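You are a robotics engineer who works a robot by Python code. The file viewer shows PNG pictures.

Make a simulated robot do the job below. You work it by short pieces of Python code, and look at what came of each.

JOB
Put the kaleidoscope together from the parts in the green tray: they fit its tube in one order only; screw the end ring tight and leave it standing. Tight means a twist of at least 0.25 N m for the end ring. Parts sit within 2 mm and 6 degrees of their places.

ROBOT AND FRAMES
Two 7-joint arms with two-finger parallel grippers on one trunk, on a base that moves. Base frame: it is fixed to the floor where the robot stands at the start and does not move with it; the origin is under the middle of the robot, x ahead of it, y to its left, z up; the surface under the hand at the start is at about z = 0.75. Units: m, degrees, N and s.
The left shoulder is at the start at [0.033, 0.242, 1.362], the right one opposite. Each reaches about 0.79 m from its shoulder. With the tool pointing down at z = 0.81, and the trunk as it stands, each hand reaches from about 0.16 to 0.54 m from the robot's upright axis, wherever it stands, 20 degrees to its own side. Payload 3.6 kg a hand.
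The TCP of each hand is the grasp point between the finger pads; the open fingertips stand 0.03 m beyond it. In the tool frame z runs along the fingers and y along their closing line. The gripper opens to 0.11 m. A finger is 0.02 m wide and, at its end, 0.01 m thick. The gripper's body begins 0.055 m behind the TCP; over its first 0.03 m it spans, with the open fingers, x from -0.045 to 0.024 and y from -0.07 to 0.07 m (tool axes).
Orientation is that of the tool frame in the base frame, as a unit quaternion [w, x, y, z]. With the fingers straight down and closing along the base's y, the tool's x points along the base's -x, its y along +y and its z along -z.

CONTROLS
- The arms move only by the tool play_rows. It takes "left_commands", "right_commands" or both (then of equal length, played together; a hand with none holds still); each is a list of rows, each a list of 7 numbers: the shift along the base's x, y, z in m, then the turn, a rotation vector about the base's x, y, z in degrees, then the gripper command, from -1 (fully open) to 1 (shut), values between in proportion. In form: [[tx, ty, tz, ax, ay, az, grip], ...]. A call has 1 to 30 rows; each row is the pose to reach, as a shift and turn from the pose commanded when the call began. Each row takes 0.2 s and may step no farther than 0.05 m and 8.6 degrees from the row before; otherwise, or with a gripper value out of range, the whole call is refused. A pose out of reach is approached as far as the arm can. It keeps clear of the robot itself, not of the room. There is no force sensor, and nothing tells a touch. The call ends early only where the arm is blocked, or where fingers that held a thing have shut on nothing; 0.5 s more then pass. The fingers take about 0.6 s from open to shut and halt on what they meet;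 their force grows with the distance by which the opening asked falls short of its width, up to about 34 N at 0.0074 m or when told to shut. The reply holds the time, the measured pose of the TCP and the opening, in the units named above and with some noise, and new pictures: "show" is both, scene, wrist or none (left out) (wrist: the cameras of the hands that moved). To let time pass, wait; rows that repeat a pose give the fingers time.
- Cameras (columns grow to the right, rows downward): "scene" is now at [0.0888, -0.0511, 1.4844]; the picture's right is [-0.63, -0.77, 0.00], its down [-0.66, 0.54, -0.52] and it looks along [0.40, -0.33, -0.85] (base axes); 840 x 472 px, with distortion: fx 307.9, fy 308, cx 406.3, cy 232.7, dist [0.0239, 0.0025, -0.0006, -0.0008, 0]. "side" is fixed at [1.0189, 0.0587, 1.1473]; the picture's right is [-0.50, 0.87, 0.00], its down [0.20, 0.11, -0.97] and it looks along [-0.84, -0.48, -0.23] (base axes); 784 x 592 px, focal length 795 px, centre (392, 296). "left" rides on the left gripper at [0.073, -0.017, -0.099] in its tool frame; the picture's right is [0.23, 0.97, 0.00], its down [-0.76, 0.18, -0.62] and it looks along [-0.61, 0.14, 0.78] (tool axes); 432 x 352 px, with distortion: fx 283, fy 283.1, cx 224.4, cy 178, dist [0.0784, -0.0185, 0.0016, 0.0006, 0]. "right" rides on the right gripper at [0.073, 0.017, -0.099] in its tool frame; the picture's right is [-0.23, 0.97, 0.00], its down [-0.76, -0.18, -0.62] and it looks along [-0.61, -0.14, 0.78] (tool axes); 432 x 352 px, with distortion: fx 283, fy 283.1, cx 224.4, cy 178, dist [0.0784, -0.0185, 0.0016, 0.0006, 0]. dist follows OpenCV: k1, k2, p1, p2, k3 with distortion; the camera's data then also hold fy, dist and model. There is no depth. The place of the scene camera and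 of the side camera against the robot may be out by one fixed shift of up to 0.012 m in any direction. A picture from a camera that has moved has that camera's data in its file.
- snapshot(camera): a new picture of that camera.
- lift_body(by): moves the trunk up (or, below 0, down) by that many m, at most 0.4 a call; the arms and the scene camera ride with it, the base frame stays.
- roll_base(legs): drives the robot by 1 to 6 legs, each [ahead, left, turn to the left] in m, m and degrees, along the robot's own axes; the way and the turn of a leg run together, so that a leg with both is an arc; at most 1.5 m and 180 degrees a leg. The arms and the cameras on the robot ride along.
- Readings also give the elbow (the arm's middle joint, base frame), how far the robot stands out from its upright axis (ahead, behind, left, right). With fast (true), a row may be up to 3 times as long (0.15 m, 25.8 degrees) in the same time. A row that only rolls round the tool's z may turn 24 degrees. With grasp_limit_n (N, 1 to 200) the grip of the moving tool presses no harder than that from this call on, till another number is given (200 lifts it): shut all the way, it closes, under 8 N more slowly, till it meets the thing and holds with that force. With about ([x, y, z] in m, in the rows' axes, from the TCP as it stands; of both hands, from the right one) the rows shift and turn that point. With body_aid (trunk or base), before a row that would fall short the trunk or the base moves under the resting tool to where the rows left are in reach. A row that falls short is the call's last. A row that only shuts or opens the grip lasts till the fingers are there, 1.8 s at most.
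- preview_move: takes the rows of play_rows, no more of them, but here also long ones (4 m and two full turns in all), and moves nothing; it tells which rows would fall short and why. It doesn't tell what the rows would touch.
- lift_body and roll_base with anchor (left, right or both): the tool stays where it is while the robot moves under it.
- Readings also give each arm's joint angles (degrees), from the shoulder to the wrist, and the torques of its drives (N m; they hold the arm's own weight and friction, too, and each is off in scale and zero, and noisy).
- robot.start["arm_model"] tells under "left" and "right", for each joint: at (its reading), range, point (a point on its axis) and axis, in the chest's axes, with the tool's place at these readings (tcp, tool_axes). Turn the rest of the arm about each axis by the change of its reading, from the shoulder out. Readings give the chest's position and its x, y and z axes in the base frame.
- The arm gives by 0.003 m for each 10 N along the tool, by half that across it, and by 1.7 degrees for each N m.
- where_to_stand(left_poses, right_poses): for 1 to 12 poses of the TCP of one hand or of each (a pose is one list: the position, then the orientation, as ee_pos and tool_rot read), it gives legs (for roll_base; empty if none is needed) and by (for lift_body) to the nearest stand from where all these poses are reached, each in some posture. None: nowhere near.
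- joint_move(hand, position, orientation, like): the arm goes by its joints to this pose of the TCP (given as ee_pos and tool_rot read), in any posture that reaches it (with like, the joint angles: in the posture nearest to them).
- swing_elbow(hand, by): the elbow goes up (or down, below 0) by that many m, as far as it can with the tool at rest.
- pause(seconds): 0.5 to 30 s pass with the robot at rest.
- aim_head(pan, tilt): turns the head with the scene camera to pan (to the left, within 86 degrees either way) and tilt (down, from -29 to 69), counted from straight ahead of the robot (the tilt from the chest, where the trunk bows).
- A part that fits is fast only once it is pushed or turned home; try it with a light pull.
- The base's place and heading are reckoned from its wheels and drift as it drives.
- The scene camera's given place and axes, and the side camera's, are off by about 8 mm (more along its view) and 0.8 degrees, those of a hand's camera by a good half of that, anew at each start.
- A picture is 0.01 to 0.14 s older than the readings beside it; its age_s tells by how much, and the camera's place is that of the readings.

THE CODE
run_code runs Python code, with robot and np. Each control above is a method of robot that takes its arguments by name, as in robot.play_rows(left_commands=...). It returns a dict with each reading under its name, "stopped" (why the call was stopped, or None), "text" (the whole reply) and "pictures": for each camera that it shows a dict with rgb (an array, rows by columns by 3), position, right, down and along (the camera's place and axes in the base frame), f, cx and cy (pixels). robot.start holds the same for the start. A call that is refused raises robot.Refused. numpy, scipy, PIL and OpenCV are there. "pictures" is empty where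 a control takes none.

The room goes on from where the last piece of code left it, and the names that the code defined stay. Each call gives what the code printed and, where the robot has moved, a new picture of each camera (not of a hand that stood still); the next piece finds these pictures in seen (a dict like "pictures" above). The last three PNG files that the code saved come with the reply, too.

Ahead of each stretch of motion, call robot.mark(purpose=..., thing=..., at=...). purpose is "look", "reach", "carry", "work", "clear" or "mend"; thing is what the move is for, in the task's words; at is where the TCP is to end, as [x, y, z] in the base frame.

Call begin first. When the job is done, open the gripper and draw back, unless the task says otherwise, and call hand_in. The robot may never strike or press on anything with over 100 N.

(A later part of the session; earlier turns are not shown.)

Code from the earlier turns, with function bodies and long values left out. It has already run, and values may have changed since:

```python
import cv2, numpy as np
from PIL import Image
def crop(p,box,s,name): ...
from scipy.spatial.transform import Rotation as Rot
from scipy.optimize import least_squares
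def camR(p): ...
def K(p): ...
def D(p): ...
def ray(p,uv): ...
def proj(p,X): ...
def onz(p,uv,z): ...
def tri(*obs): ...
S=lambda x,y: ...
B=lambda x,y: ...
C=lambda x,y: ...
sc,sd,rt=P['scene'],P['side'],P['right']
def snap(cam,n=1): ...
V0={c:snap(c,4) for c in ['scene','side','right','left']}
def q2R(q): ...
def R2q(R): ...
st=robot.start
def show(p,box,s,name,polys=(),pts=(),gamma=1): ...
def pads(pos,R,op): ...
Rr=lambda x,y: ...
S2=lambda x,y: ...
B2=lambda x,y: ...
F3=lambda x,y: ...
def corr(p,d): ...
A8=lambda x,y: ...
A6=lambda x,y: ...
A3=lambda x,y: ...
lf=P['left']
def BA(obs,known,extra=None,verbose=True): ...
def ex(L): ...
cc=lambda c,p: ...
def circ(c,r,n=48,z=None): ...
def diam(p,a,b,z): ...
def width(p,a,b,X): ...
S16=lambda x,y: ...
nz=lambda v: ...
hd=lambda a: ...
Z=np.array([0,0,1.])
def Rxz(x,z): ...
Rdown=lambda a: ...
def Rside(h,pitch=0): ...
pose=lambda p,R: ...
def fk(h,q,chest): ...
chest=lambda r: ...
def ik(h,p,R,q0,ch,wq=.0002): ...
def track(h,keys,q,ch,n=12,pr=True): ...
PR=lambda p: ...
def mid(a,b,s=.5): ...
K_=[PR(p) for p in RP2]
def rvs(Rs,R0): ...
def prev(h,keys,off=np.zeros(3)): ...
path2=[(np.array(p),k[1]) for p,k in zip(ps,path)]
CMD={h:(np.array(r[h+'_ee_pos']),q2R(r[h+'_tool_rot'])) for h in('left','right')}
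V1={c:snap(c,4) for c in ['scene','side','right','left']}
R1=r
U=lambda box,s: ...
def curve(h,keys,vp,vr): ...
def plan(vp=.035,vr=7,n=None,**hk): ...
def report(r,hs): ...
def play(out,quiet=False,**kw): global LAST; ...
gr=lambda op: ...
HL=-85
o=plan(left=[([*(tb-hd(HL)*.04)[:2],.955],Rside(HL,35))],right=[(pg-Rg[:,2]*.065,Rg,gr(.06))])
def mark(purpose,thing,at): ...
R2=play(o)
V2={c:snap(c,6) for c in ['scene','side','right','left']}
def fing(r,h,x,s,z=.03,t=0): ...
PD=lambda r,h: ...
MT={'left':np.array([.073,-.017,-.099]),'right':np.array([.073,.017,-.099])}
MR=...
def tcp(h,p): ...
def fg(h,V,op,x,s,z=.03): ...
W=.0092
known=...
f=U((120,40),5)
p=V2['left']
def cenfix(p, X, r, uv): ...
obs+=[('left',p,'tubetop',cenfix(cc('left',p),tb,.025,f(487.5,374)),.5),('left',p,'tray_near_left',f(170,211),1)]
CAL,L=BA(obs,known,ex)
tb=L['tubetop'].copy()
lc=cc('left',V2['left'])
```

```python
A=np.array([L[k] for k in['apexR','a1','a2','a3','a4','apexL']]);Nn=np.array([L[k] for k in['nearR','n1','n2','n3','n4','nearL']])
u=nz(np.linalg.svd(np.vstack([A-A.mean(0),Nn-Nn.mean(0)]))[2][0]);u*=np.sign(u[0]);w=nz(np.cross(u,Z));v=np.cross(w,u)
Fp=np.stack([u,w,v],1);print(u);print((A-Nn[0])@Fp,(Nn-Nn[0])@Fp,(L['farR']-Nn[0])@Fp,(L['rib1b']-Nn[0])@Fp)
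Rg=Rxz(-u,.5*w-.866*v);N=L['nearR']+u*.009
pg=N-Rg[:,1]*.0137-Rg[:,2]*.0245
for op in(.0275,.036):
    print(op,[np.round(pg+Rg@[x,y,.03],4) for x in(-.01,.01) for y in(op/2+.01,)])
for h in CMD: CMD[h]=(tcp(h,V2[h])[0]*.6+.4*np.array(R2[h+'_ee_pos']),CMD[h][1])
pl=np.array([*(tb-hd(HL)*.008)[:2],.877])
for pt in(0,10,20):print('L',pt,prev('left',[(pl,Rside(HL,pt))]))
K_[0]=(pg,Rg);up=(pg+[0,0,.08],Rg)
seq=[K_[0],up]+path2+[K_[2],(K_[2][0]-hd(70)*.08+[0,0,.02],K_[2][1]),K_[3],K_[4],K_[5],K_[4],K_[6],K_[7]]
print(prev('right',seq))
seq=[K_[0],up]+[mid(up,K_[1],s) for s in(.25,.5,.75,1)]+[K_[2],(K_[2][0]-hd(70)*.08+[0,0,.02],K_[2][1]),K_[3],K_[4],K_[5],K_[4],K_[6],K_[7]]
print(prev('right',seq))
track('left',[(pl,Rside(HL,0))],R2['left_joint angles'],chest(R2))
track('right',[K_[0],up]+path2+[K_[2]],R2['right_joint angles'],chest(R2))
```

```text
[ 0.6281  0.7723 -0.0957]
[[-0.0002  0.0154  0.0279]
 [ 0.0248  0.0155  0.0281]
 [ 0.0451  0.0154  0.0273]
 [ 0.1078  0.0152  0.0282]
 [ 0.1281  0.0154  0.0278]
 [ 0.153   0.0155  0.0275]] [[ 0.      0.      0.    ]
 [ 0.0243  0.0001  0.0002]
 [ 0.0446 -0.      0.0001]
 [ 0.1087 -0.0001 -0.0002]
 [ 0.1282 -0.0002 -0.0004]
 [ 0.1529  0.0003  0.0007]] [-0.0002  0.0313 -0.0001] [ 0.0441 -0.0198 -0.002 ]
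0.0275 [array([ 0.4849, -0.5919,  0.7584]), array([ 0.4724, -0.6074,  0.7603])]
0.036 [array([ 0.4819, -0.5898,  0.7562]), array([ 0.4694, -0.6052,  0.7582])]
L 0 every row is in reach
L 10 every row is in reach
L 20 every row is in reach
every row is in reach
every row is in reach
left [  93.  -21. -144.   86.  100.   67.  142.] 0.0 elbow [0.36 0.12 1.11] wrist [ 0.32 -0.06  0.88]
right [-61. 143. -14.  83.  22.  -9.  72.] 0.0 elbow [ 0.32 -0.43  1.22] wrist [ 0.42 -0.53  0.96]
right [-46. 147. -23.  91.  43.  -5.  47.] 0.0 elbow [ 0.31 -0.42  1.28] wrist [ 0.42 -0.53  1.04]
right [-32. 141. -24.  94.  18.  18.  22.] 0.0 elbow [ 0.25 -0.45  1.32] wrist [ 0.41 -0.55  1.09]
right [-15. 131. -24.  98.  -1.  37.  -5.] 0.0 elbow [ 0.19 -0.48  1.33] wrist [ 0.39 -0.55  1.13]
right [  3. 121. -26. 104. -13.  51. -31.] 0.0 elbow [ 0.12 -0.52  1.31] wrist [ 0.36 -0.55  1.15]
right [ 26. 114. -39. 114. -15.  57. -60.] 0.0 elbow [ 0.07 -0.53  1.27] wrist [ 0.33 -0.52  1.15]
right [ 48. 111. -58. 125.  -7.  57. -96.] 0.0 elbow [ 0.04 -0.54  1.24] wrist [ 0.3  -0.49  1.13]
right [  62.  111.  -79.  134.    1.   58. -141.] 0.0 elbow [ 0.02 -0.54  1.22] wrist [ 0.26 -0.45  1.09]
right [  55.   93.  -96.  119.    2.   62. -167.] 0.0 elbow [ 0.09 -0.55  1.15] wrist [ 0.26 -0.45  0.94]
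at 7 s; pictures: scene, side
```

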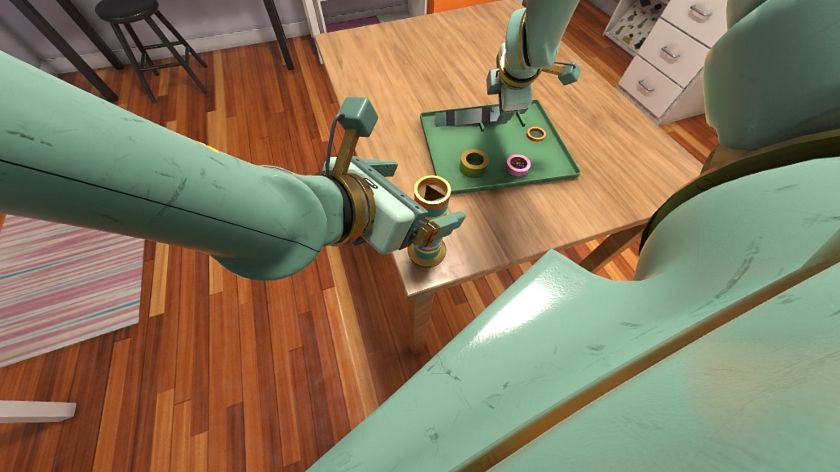

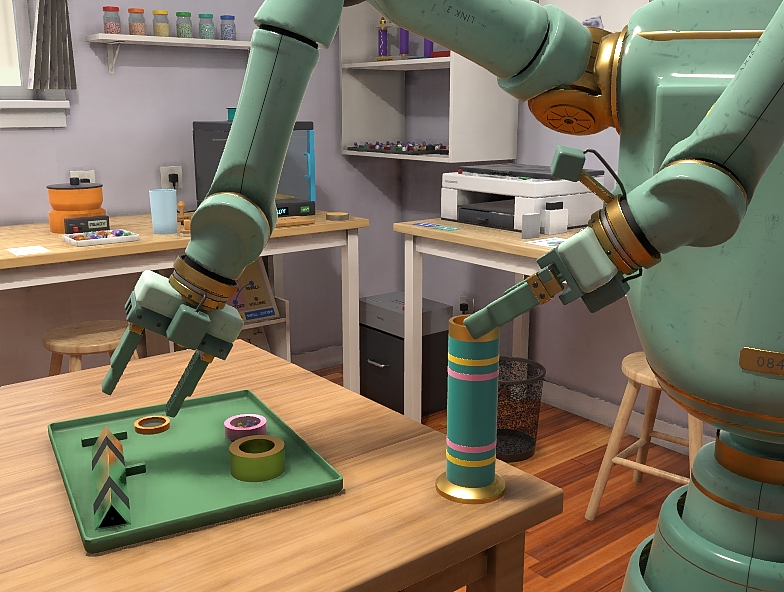

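```python
N=L['nearR']+u*.007
pg=N-Rg[:,1]*.0137-Rg[:,2]*.0245
o=plan(vp=.02,vr=5,left=[(pl,Rside(HL,0),gr(.066))],right=[(pg-Rg[:,2]*.035,Rg,gr(.045)),(pg-Rg[:,2]*.011,Rg,gr(.038))])
mark('reach','mirror prism (right hand) and tube (left hand)',pg)
R3=play(o)
def views(cs=('scene','side','right','left'),n=5): return {c:snap(c,n) for c in cs}
V3=views()
PV=lambda V,r,h:pads(*tcp(h,V[h]),r[h+'_opening'])
for h in MT: print(h,tcp(h,V3[h])[0]-CMD[h][0])
show(cc('side',V3['side']),(70,380,160,470),11,'a.png',PV(V3,R3,'right'))
show(cc('right',V3['right']),(130,50,330,250),5,'b.png',PV(V3,R3,'right'),pts=list(L.values()),gamma=.7)
show(cc('left',V3['left']),(0,0,432,300),3,'c.png',PV(V3,R3,'left')+[circ(tb,.025),circ(tb,.025,z=.877)])
```

```text
left pos [0.3365, -0.2455, 0.8754] err mm [-0.5  1.2 -1.6] deg [0.22 0.24 0.16] open 0.0659 
  q [79.2, -6.8, -125.0, 87.0, 93.9, 43.2, 137.9] 
  tq [12.38, -2.89, 6.86, 1.61, -0.31, 0.53, 0.08]
right pos [0.4781, -0.5984, 0.8059] err mm [-2.2 -0.7 -0.8] deg [-0.02 -0.12 -0.05] open 0.0392 
  q [-57.5, 142.1, -14.8, 86.5, 26.8, -11.2, 65.7] 
  tq [13.62, 5.35, 0.04, -2.89, -0.04, -0.47, 0.03]
t 9.6 stopped None chest [0.0608, -0.0003, 1.1638]
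left [0.001  0.     0.0017]
right [-0.0016 -0.0004  0.0001]
at 10 s; pictures: scene, right, left, side, a.png, b.png, c.png
```

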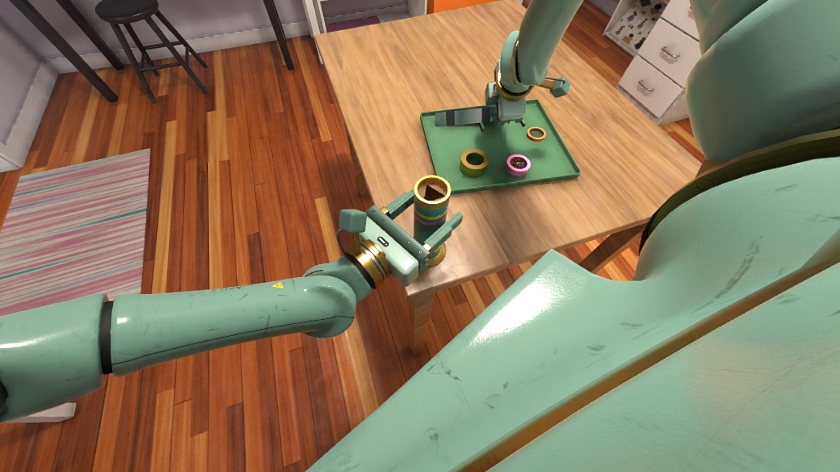

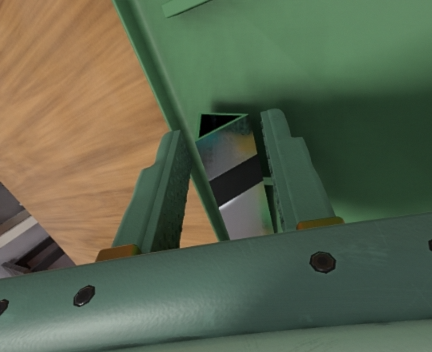

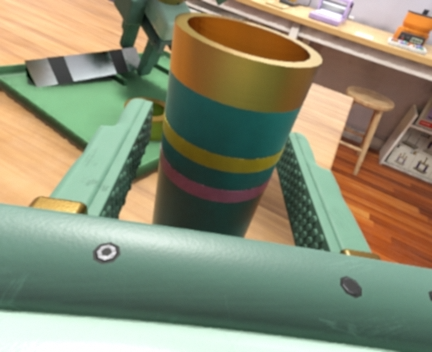

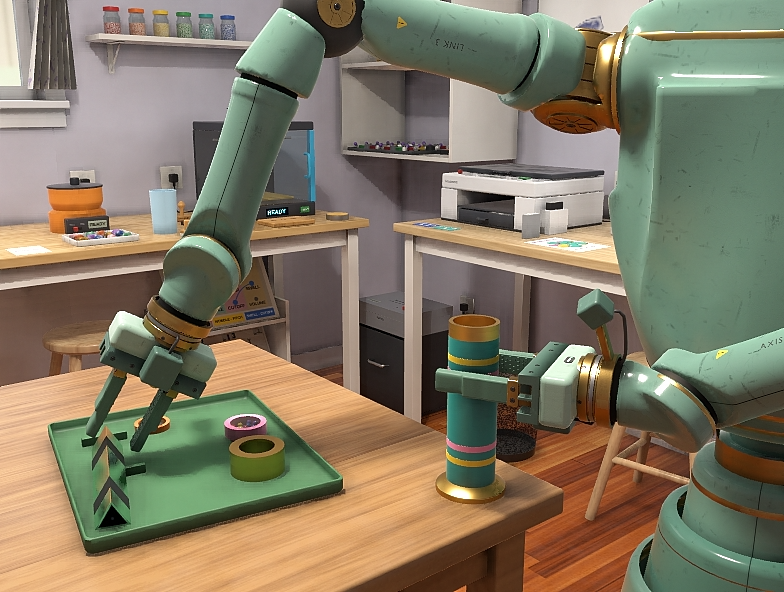

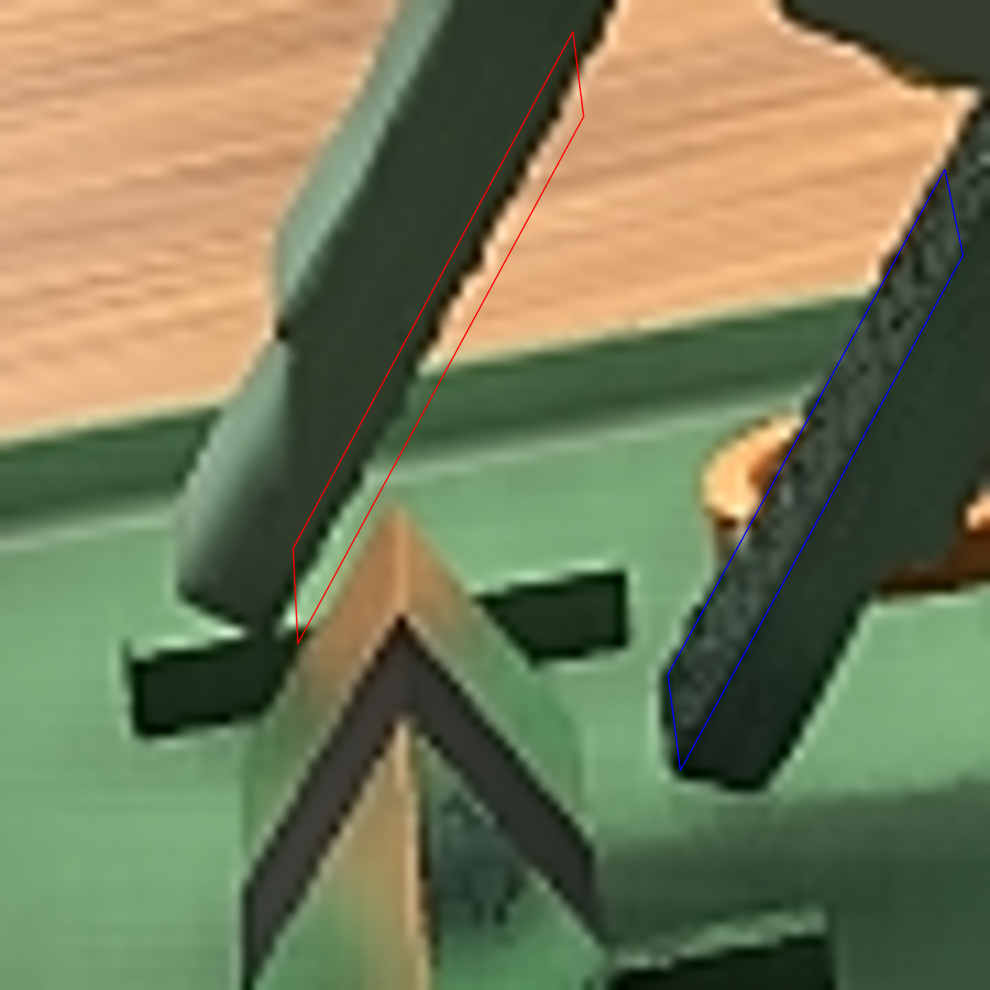

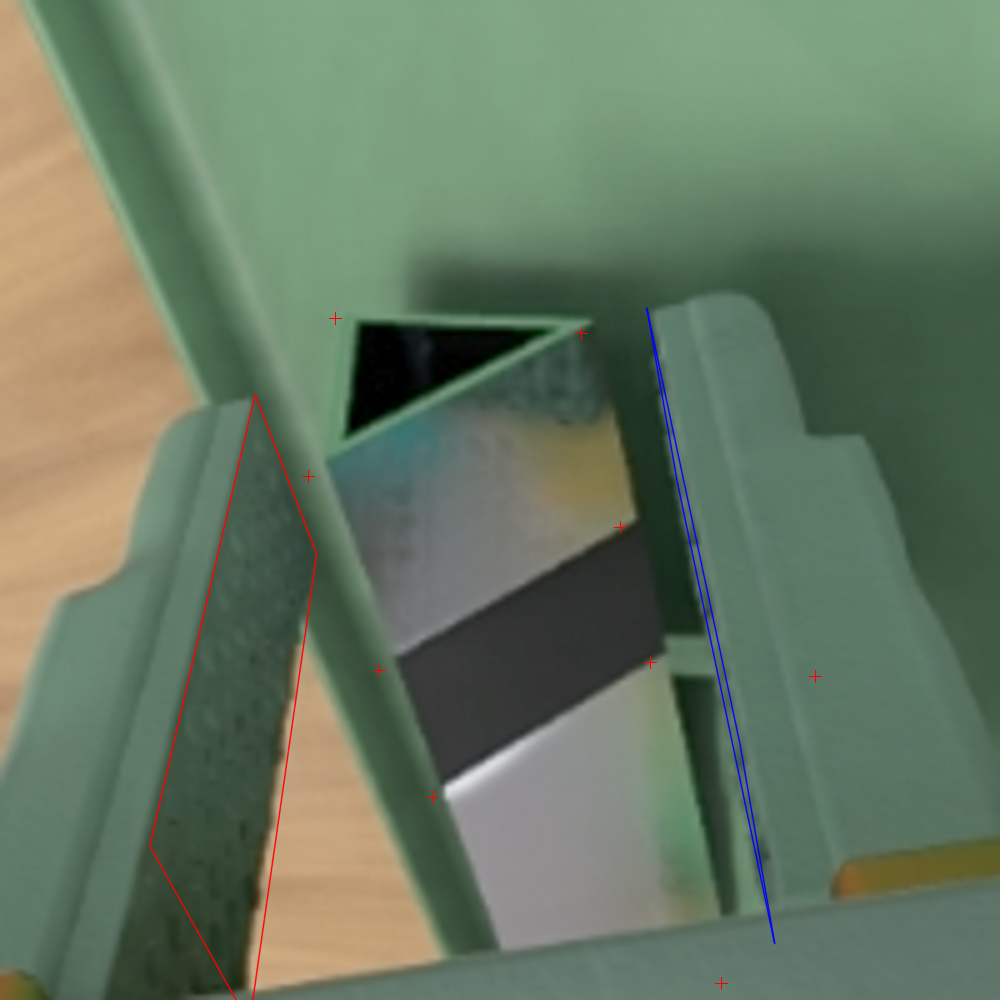

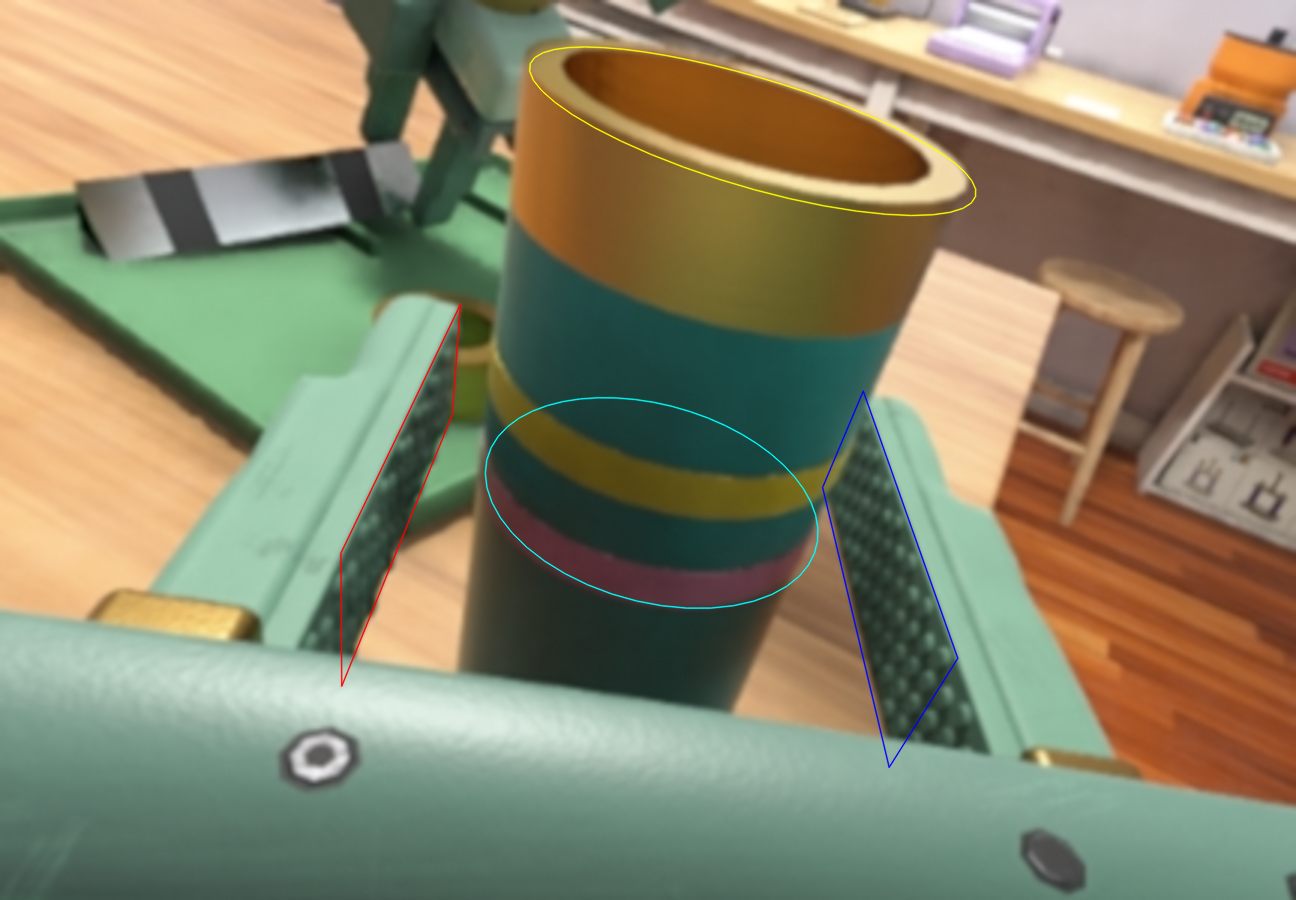

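```python
f=U((130,50),5);rc=cc('right',V3['right'])
ob={'apexR':f(326,463),'nearR':f(595,321),'farR':f(350,312),'a1':f(396,658),'n1':f(635,519),'a2':f(445,788),'n2':f(665,653)}
s=least_squares(lambda d:np.concatenate([proj(rc,L[k]+d)[0]-uv for k,uv in ob.items()]+[d/.003]),np.zeros(3));print(s.x,np.abs(s.fun).max())
p,R=tcp('right',V3['right'])
for k in['apexR','nearR','farR']:print(k,R.T@(L[k]+s.x-p))
from scipy.ndimage import map_coordinates, gaussian_filter
def edges(p,uv,nrm,rng=4,sg=.6):
    im=gaussian_filter(p['rgb'].astype(float),(sg,sg,0));ts=np.arange(-rng,rng+.01,.1);out=[];st_=[]
    for a,n in zip(uv,nrm):
        xy=a+ts[:,None]*n;pr=np.stack([map_coordinates(im[...,c],[xy[:,1],xy[:,0]],order=1) for c in range(3)],1)
        g=np.linalg.norm(gaussian_filter(pr,(5,0),order=(1,0),mode='nearest'),axis=1)*10;i=np.argmax(g);out.append(ts[i]);st_.append(g[i])
    return np.array(out),np.array(st_)
def curve_uv(p,X):
    uv=proj(p,X);t=np.gradient(uv,axis=0);t/=np.linalg.norm(t,axis=1)[:,None];return uv,np.stack([t[:,1],-t[:,0]],1)
def fit(model,x0,sig,rngs=(4,2.5,1.5),minst=4):
    x0=np.array(x0,float);x=x0.copy()
    for rng in rngs:
        E=[]
        for p,X in model(x):
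            uv,n=curve_uv(p,X);d,s=edges(p,uv,n,rng);H,Wd=p['rgb'].shape[:2]
            ok=(s>minst)&(np.abs(d)<rng-.15)&(uv[:,0]>2)&(uv[:,1]>2)&(uv[:,0]<Wd-3)&(uv[:,1]<H-3);E.append((uv+d[:,None]*n,n,ok))
        def res(x): return np.concatenate([(((proj(p,X)-e)*n).sum(1))[ok]/.4 for (p,X),(e,n,ok) in zip(model(x),E)]+[(x-x0)/sig])
        s=least_squares(res,x,loss='cauchy',x_scale=sig);x=s.x
    return x,(np.round(np.median(np.abs(s.fun))*.4,2),[int(e[2].sum()) for e in E])
def arc(c,r,z,a0,a1,n=24):
    t=np.radians(np.linspace(a0,a1,n));return np.stack([c[0]+r*np.cos(t),c[1]+r*np.sin(t),np.full(n,z)],1)
def toward(p,c): d=p['position']-np.array([c[0],c[1],0]);return np.degrees(np.arctan2(d[1],d[0]))
def sil(p,c,r,z0,z1,s,n=10):
    d=np.linalg.norm((p['position'][:2]-c[:2]));a=toward(p,c)+s*np.degrees(np.arccos(r/d));e=np.array([c[0],c[1],0])+hd(a)*r
    return e+np.linspace(z0,z1,n)[:,None]*Z
def tube_left(lc):
    def m(x):
        c=x[:3];a=toward(lc,c)
        return [(lc,arc(c,x[4],c[2],0,350,40)),(lc,arc(c,x[3],c[2]-.015,a-70,a+70)),(lc,sil(lc,c,x[3],c[2]-.03,c[2]-.002,1)),(lc,sil(lc,c,x[3],c[2]-.03,c[2]-.002,-1)),(lc,arc(c,x[3],c[2],a+100,a+260))]
    return fit(m,[*tb,.025,.021],np.array([.003,.003,.003,.00002,.0005]))
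lc=cc('left',V3['left']);x,i=tube_left(lc);print(x,i);p,R=tcp('left',V3['left']);print('tube in left tool',R.T@(x[:3]-p))
```

```text
[-0.0011  0.0003 -0.0016] 0.627992859430833
apexR [ 0.0062 -0.0126  0.0204]
nearR [0.006  0.0146 0.0368]
farR [ 0.0062 -0.0124  0.0526]
[ 0.3377 -0.2605  0.9272  0.025   0.0247] (np.float64(0.43), [37, 24, 10, 10, 24])
tube in left tool [0.0486 0.0017 0.0136]
at 10 s; pictures: none, as the robot has not moved
```

```python
def tube_left(lc,c0,top=True,rngs=(3,2,1.5)):
    def m(x):
        c=x[:3];a=toward(lc,c);r=.025
        o=[(lc,arc(c,r,c[2]-x[3],a-70,a+70)),(lc,sil(lc,c,r,c[2]-.035,c[2]-.002,1,20)),(lc,sil(lc,c,r,c[2]-.035,c[2]-.002,-1,20))]
        if top:o+=[(lc,arc(c,x[4],c[2],a-90,a+90)),(lc,arc(c,r,c[2],a-70,a+70))]
        return o
    return fit(m,[*c0,.015,.0212],np.array([.003,.003,.003,.001,.0003]),rngs=rngs),m
(x,i),m=tube_left(lc,tb+[.001,0,.0007]);print(x,i);print('tube in left tool',R.T@(x[:3]-p))
show(lc,(150,0,340,140),6,'a.png',[a[1] for a in m(x)])
```

```text
[ 0.3387 -0.2563  0.9285  0.0142  0.0209] (np.float64(0.19), [24, 20, 20, 24, 24])
tube in left tool [0.0499 0.0003 0.0094]
at 10 s; pictures: a.png
```

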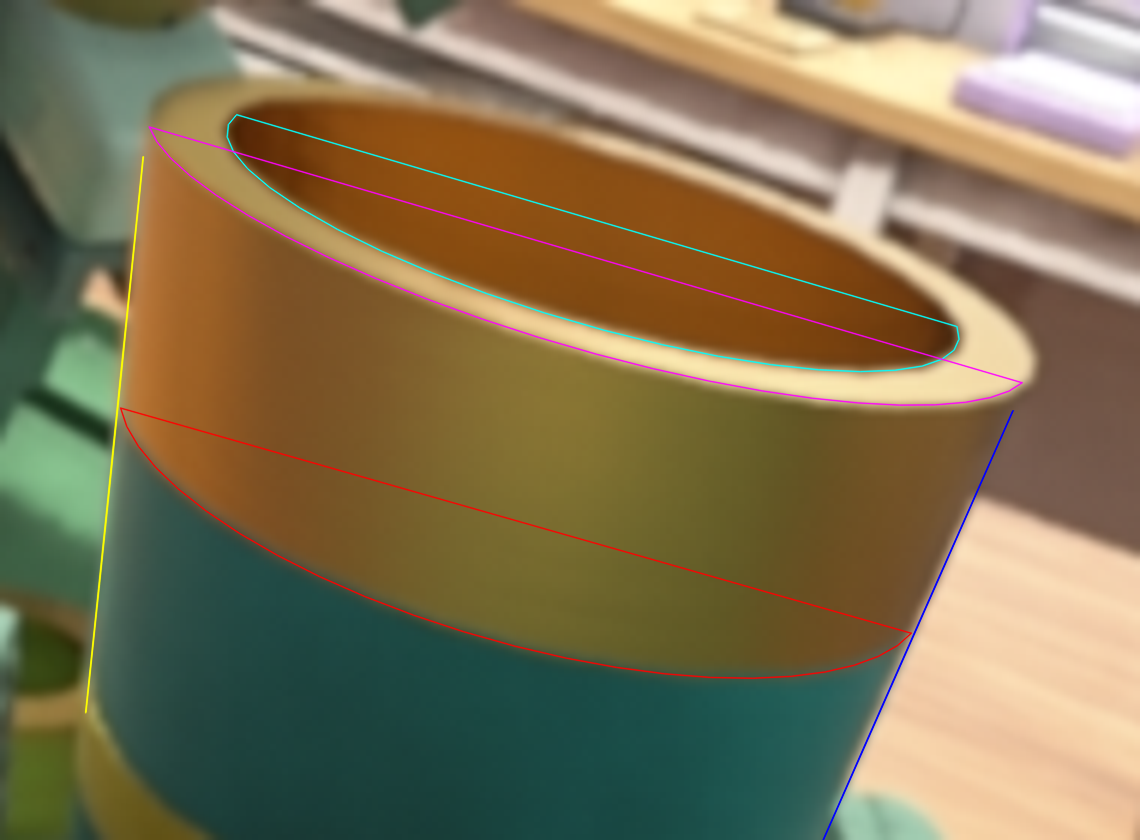

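```python
pg2=CMD['right'][0]+Rg@[0,.0008,.012]
Rl=Rot.from_rotvec(np.radians([-.15,-.22,0])).as_matrix()@CMD['left'][1]
o=plan(n=4,right=[(pg2,Rg,gr(.032))],left=[(CMD['left'][0],Rl,gr(.055))])
for h in o:o[h].append((o[h][-1][0],o[h][-1][1],1.))
mark('reach','mirror prism (right hand) and tube (left hand)',pg2)
R4=play(o,grasp_limit_n=20)
V4=views()
show(cc('side',V4['side']),(70,380,180,545),6,'a.png')
show(cc('right',V4['right']),(130,50,330,250),5,'b.png',PV(V4,R4,'right'),gamma=.7)
lc=cc('left',V4['left']);(x,i),m=tube_left(lc,tcp('left',V4['left'])[0]+R@[.0499,0,.0094]);p,R=tcp('left',V4['left']);print(x,i,'tube in left tool',R.T@(x[:3]-p))
```

```text
right pos [0.4814, -0.602, 0.7955] err mm [-2.4 -0.1 -0.4] deg [ 0.16  0.05 -0.21] open 0.0274 
  q [-60.0, 141.9, -13.6, 83.6, 26.7, -10.0, 65.4] 
  tq [12.65, 4.19, 0.26, -2.54, -0.03, -0.28, -0.04]
left pos [0.3358, -0.2466, 0.8763] err mm [-1.2  0.1 -0.7] deg [0.04 0.1  0.16] open 0.0485 
  q [77.9, -6.0, -123.4, 87.2, 93.3, 41.8, 137.0] 
  tq [12.06, -2.66, 7.78, 2.15, -0.35, 0.82, 0.04]
t 12.4 stopped None chest [0.0612, -0.001, 1.1626]
[ 0.3377 -0.2586  0.9276  0.0146  0.0209] (np.float64(0.13), [24, 20, 20, 24, 24]) tube in left tool [0.05   0.0005 0.0116]
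at 12 s; pictures: scene, right, left, side, a.png, b.png
```

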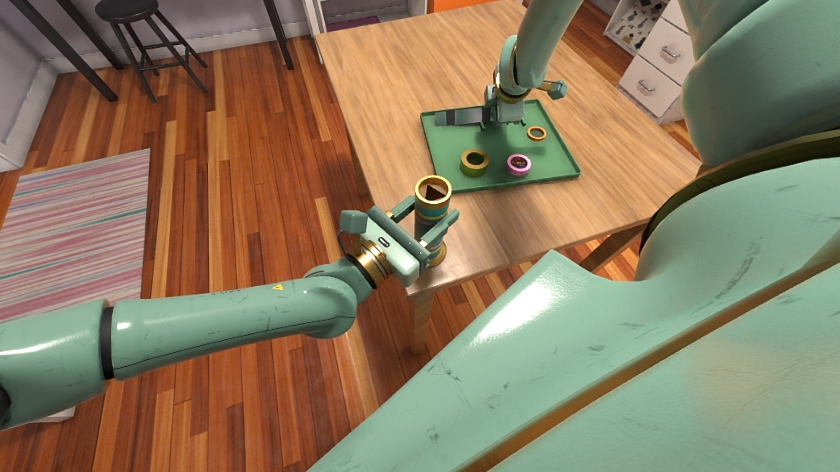

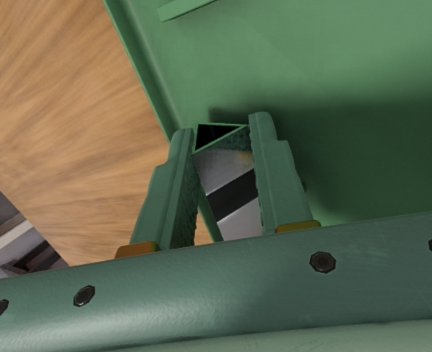

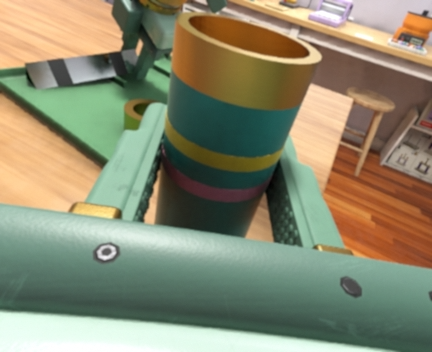

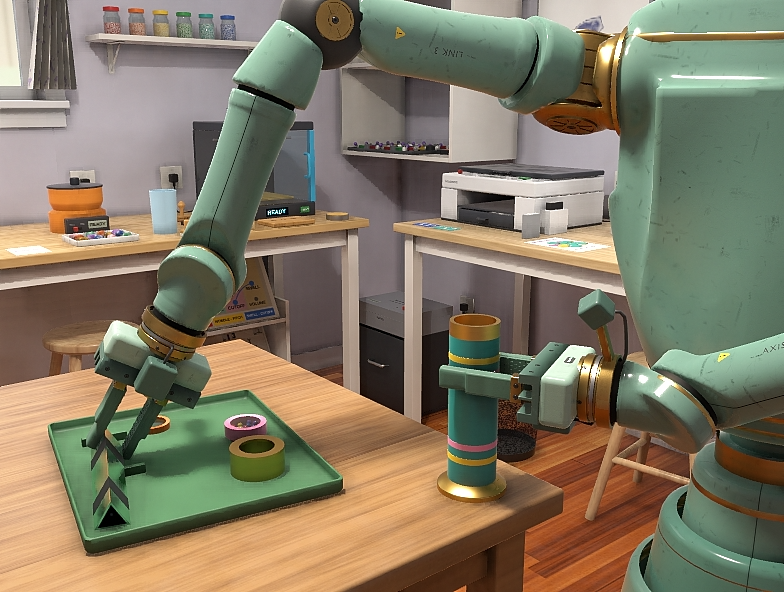

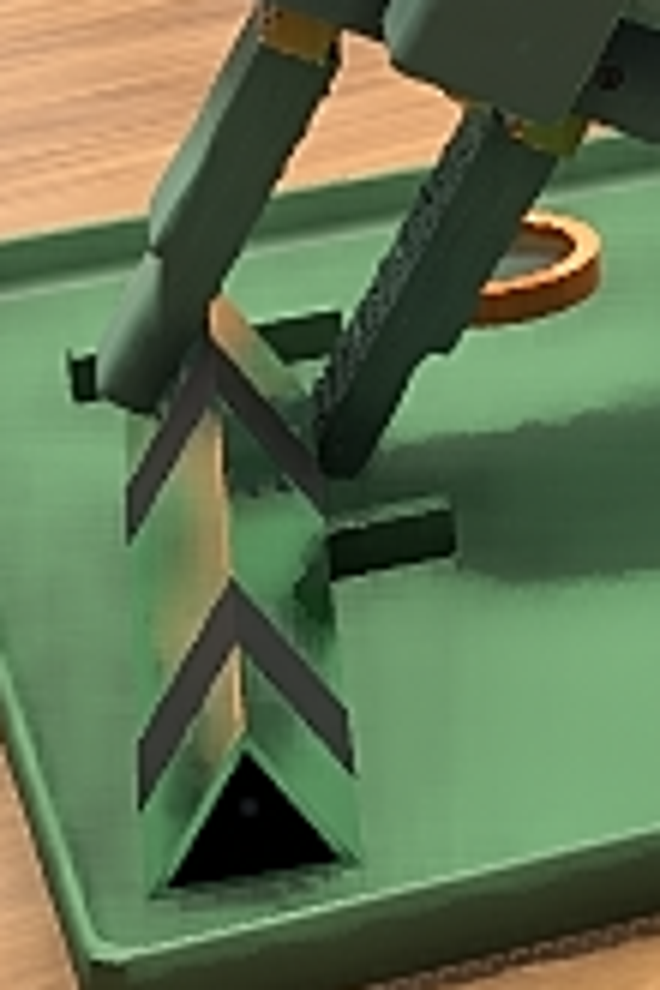

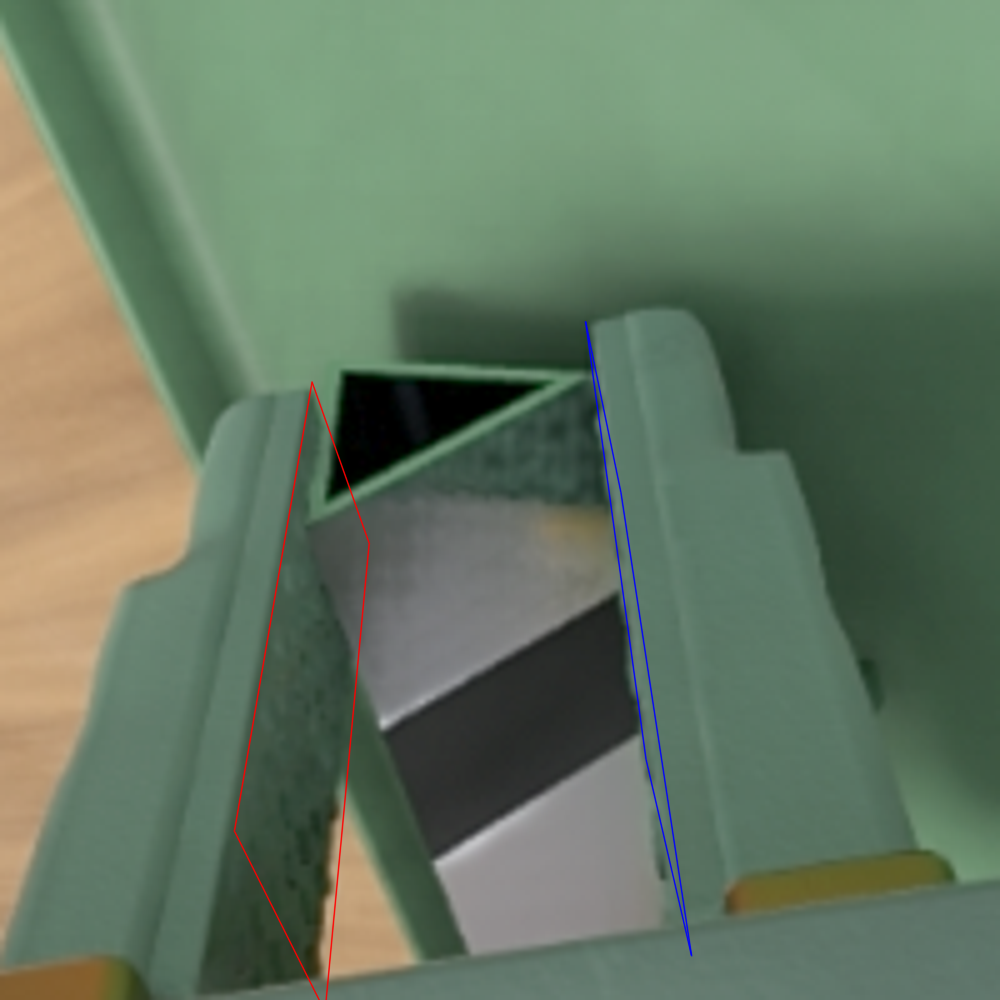

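```python
def pair(ps,box,s,name,gamma=1):
    ims=[Image.fromarray((255*(p['rgb']/255.)**gamma).astype(np.uint8)).crop(box) for p in ps]
    Image.fromarray(np.hstack([np.array(i.resize((i.width*s,i.height*s),Image.BICUBIC)) for i in ims])).save(name)
pair([V3['side'],V4['side']],(425,305,520,510),5,'a.png')
pair([V3['scene'],V4['scene']],(410,170,456,212),15,'b.png')
def tube_side(p,c0):
    a=toward(p,c0);lat=hd(a+90);out=[]
    for z0,z1 in((.9,.925),(.82,.85),(.77,.79)):
        x,i=fit(lambda x:[(p,sil(p,c0+lat*x[0],x[1],z0,z1,s,20)) for s in(-1,1)],[0,.025],np.array([.003,.001]),rngs=(3,2));out.append(np.round(x*1e3,2))
    return out
for V in(V0,V3,V4):print(tube_side(cc('side',V['side']),tb))
# prism model: x along axis (0 top .. -0.153), vertices A,F,N
SD=.0316;HH=SD*.866
PVX={'A':np.array([0,-HH/3,-SD/2]),'F':np.array([0,-HH/3,SD/2]),'N':np.array([0,2*HH/3,0])}
def toolcam(h,p):
    c=cc(h,p);t,R=tcp(h,p);q=dict(c);q['position']=R.T@(c['position']-t)
    for k in('right','down','along'):q[k]=R.T@c[k]
    return q
def seg(a,b,n=12,lo=.15,hi=.85): return a+(b-a)*np.linspace(lo,hi,n)[:,None]
def PP(x,k,d): return x[:3]+Rot.from_rotvec(x[3:6]).apply(PVX[k]+[-d,0,0])
def prism_hand(p,x0):
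    q=toolcam('right',p)
    def m(x):
        P_=lambda k,d:PP(x,k,d);c=x[:3];I=lambda k:c+(P_(k,0)-c)*x[6]
        return [(q,seg(P_('A',d),P_('N',d))) for d in(.0247,.045)]+[(q,seg(P_('A',.003),P_('A',.06),30,0,1))]+[(q,seg(I(a),I(b))) for a,b in('AN','NF','FA')]
    return fit(m,x0,np.array([.002,.002,.002,.02,.02,.02,.05]),rngs=(2,1.5,1.2)),m,q
(xp,i),m,q=prism_hand(V4['right'],[.006,-.0046,.0245,0,0,0,.8]);print(xp[:3],np.degrees(xp[3:6]),xp[6],i)
show(q,(170,100,290,250),7,'c.png',[a[1] for a in m(xp)],gamma=.7)
```

```text
[array([ 0.08, 25.23]), array([ 0.16, 25.45]), array([ 0.46, 24.78])]
[array([-0.03, 25.13]), array([ 0.16, 25.42]), array([ 0.46, 24.75])]
[array([ 0.24, 24.7 ]), array([ 1.08, 25.37]), array([ 1.52, 24.66])]
[ 0.0061 -0.0045  0.0252] [0.0379 0.7565 0.2424] 0.8585959892772553 (np.float64(0.12), [12, 12, 28, 12, 12, 12])
at 12 s; pictures: a.png, b.png, c.png
```

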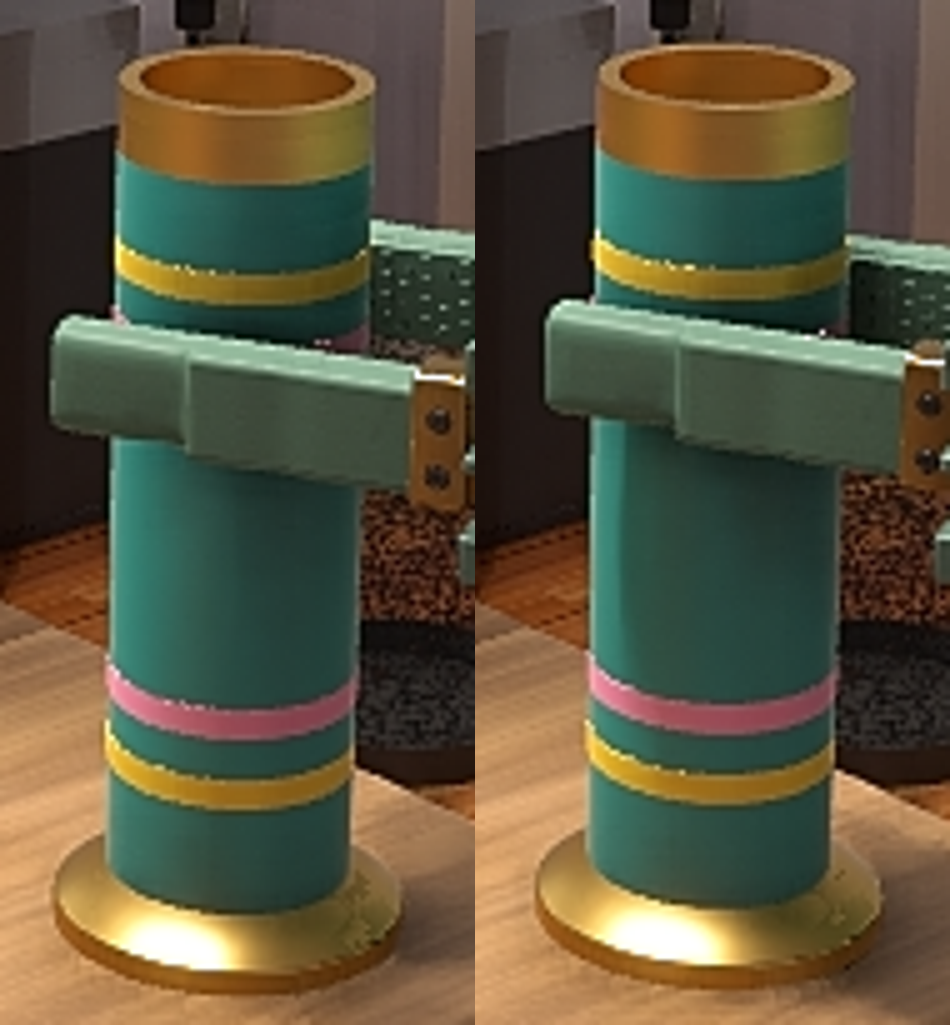

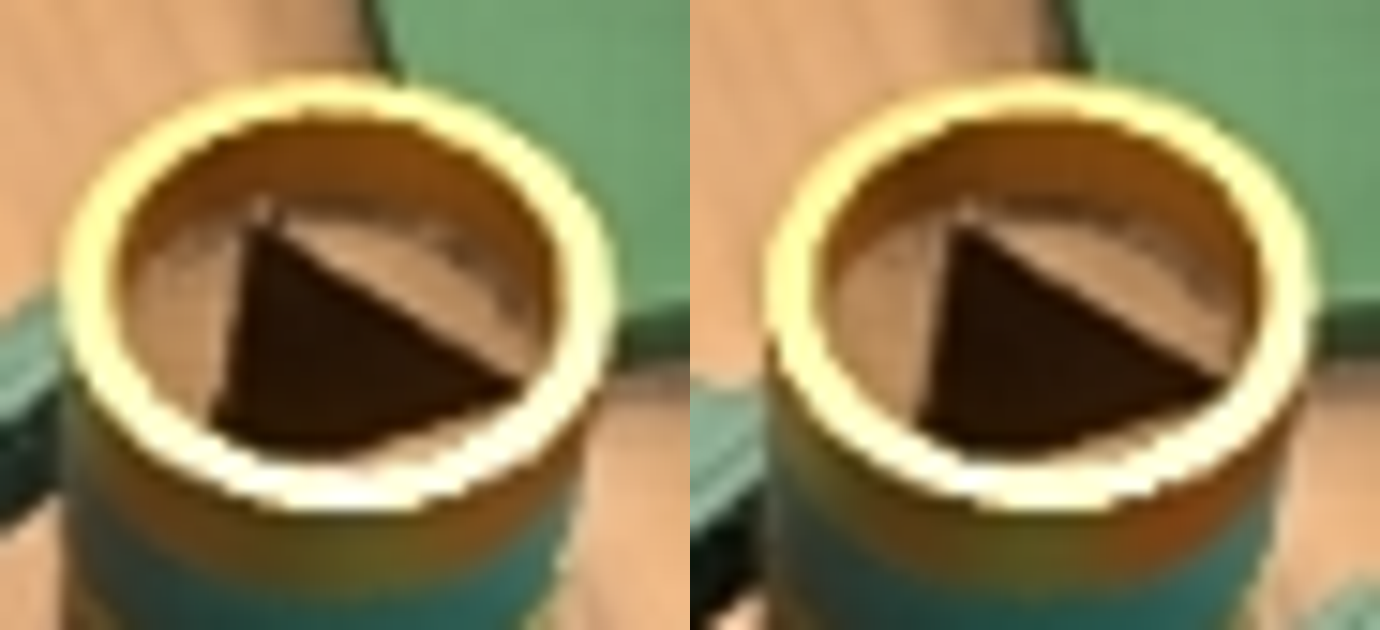

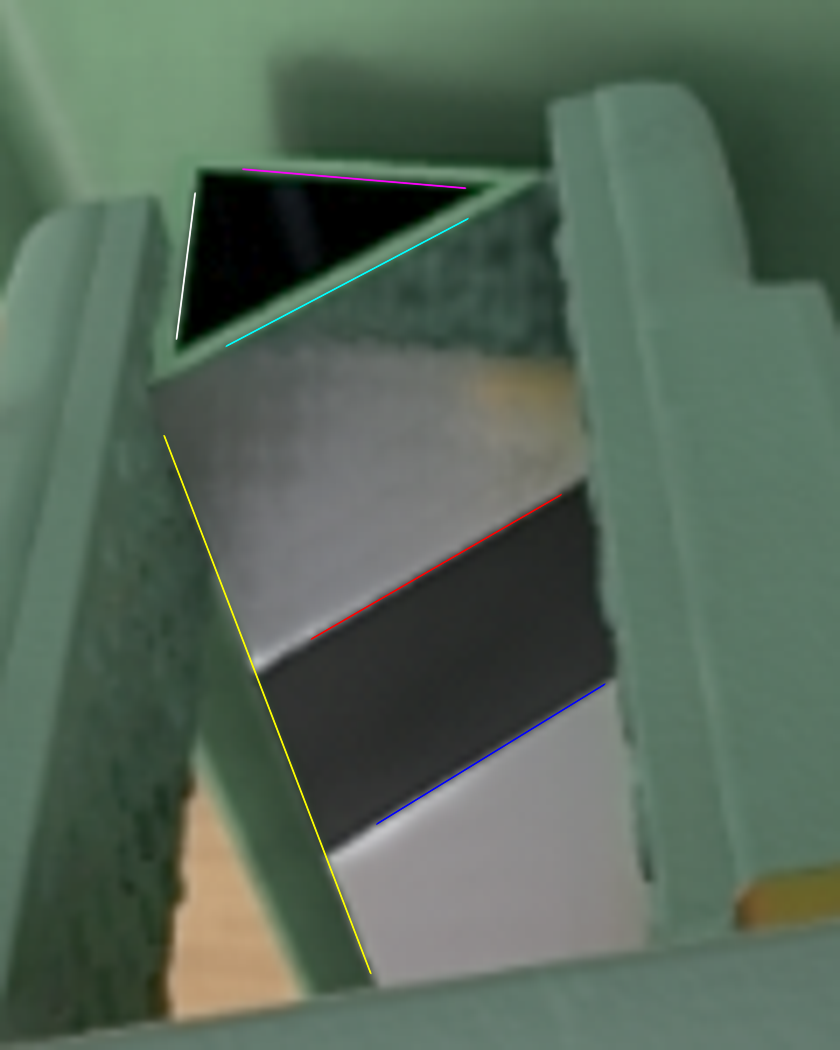

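```python
tb=np.array([.3366,-.2548,.9281])
Ri=Rside(70.5);tipT=np.array([-.147,-.0045,.025])
pi_=tb+[0,0,.009]-Ri@tipT
up=(CMD['right'][0]+[0,0,.05],Rg)
tip0=up[0]+Rg@tipT
print(np.degrees(Rot.from_matrix(Ri@Rg.T).magnitude()),tip0)
keys=[up]
for s,p in zip((.2,.45,.7,.9),([.47,-.57,.93],[.44,-.50,1.03],[.40,-.41,1.10],[.355,-.32,1.11])):
    keys.append((np.array(p),mid(up,(pi_,Ri),s)[1]))
keys+=[(pi_+[0,0,.012],Ri),(pi_,Ri)]
o=plan(vp=.03,vr=7,right=keys);print(len(o['right']))
for p,R,g in o['right']:print(np.round(p,3),np.round(p+R@tipT,3),np.round(R[:,2],2))
after=[(pi_-[0,0,.145],Ri),(pi_-[0,0,.12]-hd(70)*.08,Ri),K_[3],K_[4],K_[5],K_[4],K_[6],K_[7]]
print(prev('right',o['right'][::2]+after))
track('right',keys+after,R4['right_joint angles'],chest(R4))
```

```text
172.3215375393177 [ 0.5876 -0.5001  0.8125]
33
[ 0.484 -0.602  0.807] [ 0.588 -0.5    0.774] [ 0.34 -0.38 -0.86]
[ 0.484 -0.602  0.829] [ 0.588 -0.5    0.795] [ 0.34 -0.38 -0.86]
[ 0.484 -0.602  0.85 ] [ 0.587 -0.5    0.817] [ 0.34 -0.38 -0.86]
[ 0.483 -0.6    0.868] [ 0.584 -0.495  0.834] [ 0.37 -0.39 -0.84]
[ 0.481 -0.595  0.883] [ 0.575 -0.485  0.849] [ 0.44 -0.4  -0.81]
[ 0.478 -0.589  0.896] [ 0.564 -0.472  0.861] [ 0.52 -0.4  -0.75]
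[ 0.475 -0.581  0.909] [ 0.551 -0.459  0.872] [ 0.61 -0.39 -0.69]
[ 0.472 -0.574  0.922] [ 0.538 -0.447  0.882] [ 0.69 -0.36 -0.63]
[ 0.469 -0.567  0.936] [ 0.528 -0.437  0.893] [ 0.75 -0.34 -0.57]
[ 0.465 -0.559  0.951] [ 0.517 -0.427  0.904] [ 0.8  -0.31 -0.52]
[ 0.461 -0.55   0.965] [ 0.505 -0.417  0.914] [ 0.84 -0.27 -0.46]
[ 0.457 -0.54   0.98 ] [ 0.493 -0.407  0.924] [ 0.89 -0.22 -0.41]
[ 0.453 -0.53   0.994] [ 0.481 -0.397  0.933] [ 0.92 -0.17 -0.35]
[ 0.448 -0.52   1.008] [ 0.469 -0.388  0.941] [ 0.95 -0.11 -0.3 ]
[ 0.444 -0.509  1.021] [ 0.458 -0.379  0.949] [ 0.97 -0.05 -0.25]
[ 0.439 -0.498  1.032] [ 0.448 -0.37   0.955] [ 0.98  0.01 -0.2 ]
[ 0.434 -0.487  1.044] [ 0.438 -0.362  0.962] [ 0.99  0.07 -0.15]
[ 0.429 -0.475  1.056] [ 0.429 -0.355  0.968] [ 0.99  0.14 -0.1 ]
[ 0.424 -0.463  1.068] [ 0.419 -0.347  0.974] [ 0.98  0.21 -0.05]
[ 0.418 -0.45   1.079] [ 0.41  -0.34   0.979] [ 0.96  0.28 -0.02]
[ 0.413 -0.437  1.088] [ 0.401 -0.333  0.982] [0.93 0.36 0.02]
[ 0.407 -0.424  1.095] [ 0.392 -0.327  0.983] [0.9  0.43 0.04]
[ 0.4   -0.411  1.1  ] [ 0.384 -0.32   0.982] [0.86 0.5  0.05]
[ 0.393 -0.396  1.103] [ 0.375 -0.313  0.98 ] [0.82 0.57 0.06]
[ 0.386 -0.381  1.105] [ 0.367 -0.305  0.978] [0.77 0.63 0.07]
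[ 0.378 -0.364  1.107] [ 0.361 -0.297  0.975] [0.72 0.69 0.07]
[ 0.37  -0.348  1.109] [ 0.354 -0.288  0.973] [0.65 0.75 0.08]
[ 0.362 -0.333  1.11 ] [ 0.349 -0.28   0.971] [0.59 0.8  0.07]
[ 0.354 -0.317  1.11 ] [ 0.345 -0.273  0.968] [0.53 0.85 0.06]
[ 0.344 -0.3    1.108] [ 0.341 -0.264  0.963] [0.44 0.9  0.04]
[ 0.335 -0.284  1.102] [ 0.337 -0.257  0.956] [0.36 0.93 0.01]
[ 0.332 -0.28   1.095] [ 0.337 -0.255  0.948] [0.33 0.94 0.  ]
[ 0.332 -0.28   1.084] [ 0.337 -0.255  0.937] [0.33 0.94 0.  ]
right hand would fall short: row 21, 22, 23, 24, 25 (row 21: joint 2, 5 at its end (1 is at the shoulder); short by 0.29 m and 0.0 degrees; another posture of the arm reaches the last pose; with body_aid the robot looks for a place from which the rows are in reach)
right [-51. 145. -20.  89.  27.  -7.  65.] 0.0 elbow [ 0.31 -0.43  1.26] wrist [ 0.42 -0.53  1.01]
right [-22. 127. -26. 113.  -1. -40.  60.] 0.0 elbow [ 0.2 -0.5  1.3] wrist [ 0.33 -0.5   1.04]
right [  2. 127. -49. 127. -44. -62.  68.] 0.0 elbow [ 0.12 -0.5   1.33] wrist [ 0.25 -0.5   1.07]
right [  7. 132. -54. 129. -74. -84.  69.] 0.0 elbow [ 0.11 -0.49  1.35] wrist [ 0.24 -0.51  1.09]
right [  2. 134. -47. 132. -92. -92.  55.] 0.0 elbow [ 0.13 -0.48  1.36] wrist [ 0.25 -0.48  1.1 ]
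right [  -4.  136.  -40.  133. -101.  -91.   44.] 0.0 elbow [ 0.15 -0.47  1.36] wrist [ 0.27 -0.46  1.1 ]
right [  -6.  135.  -40.  132. -101.  -90.   42.] 0.0 elbow [ 0.16 -0.48  1.35] wrist [ 0.27 -0.46  1.08]
right [ -44.  115.  -14.  117. -111.  -80.   28.] 0.0 elbow [ 0.2  -0.53  1.21] wrist [ 0.27 -0.46  0.94]
right [ -28.  118.  -37.  111. -108. -100.   39.] 0.0 elbow [ 0.18 -0.53  1.25] wrist [ 0.24 -0.53  0.96]
right [ -66.  133.  -18.   62. -157.  -45.  108.] 0.0001 elbow [ 0.29 -0.48  1.18] wrist [ 0.4  -0.65  0.98]
right [-19. 146.  14. 141. -84.  45.  29.] 0.0189 elbow [ 0.23 -0.41  1.38] wrist [ 0.33 -0.25  1.16]
right [-39. 114.  -6.  98. -82.  38. -27.] 0.0 elbow [ 0.19 -0.53  1.22] wrist [ 0.36 -0.53  0.98]
right [-19. 146.  15. 141. -85.  45.  29.] 0.0 elbow [ 0.23 -0.41  1.38] wrist [ 0.33 -0.25  1.16]
right [-52. 126.   8.  97. -81.  38. -15.] 0.0 elbow [ 0.26 -0.49  1.22] wrist [ 0.42 -0.46  0.99]
right [-19. 145.  15. 141. -86.  46. -11.] 0.0 elbow [ 0.23 -0.42  1.37] wrist [ 0.33 -0.25  1.16]
at 12 s; pictures: scene, side
```

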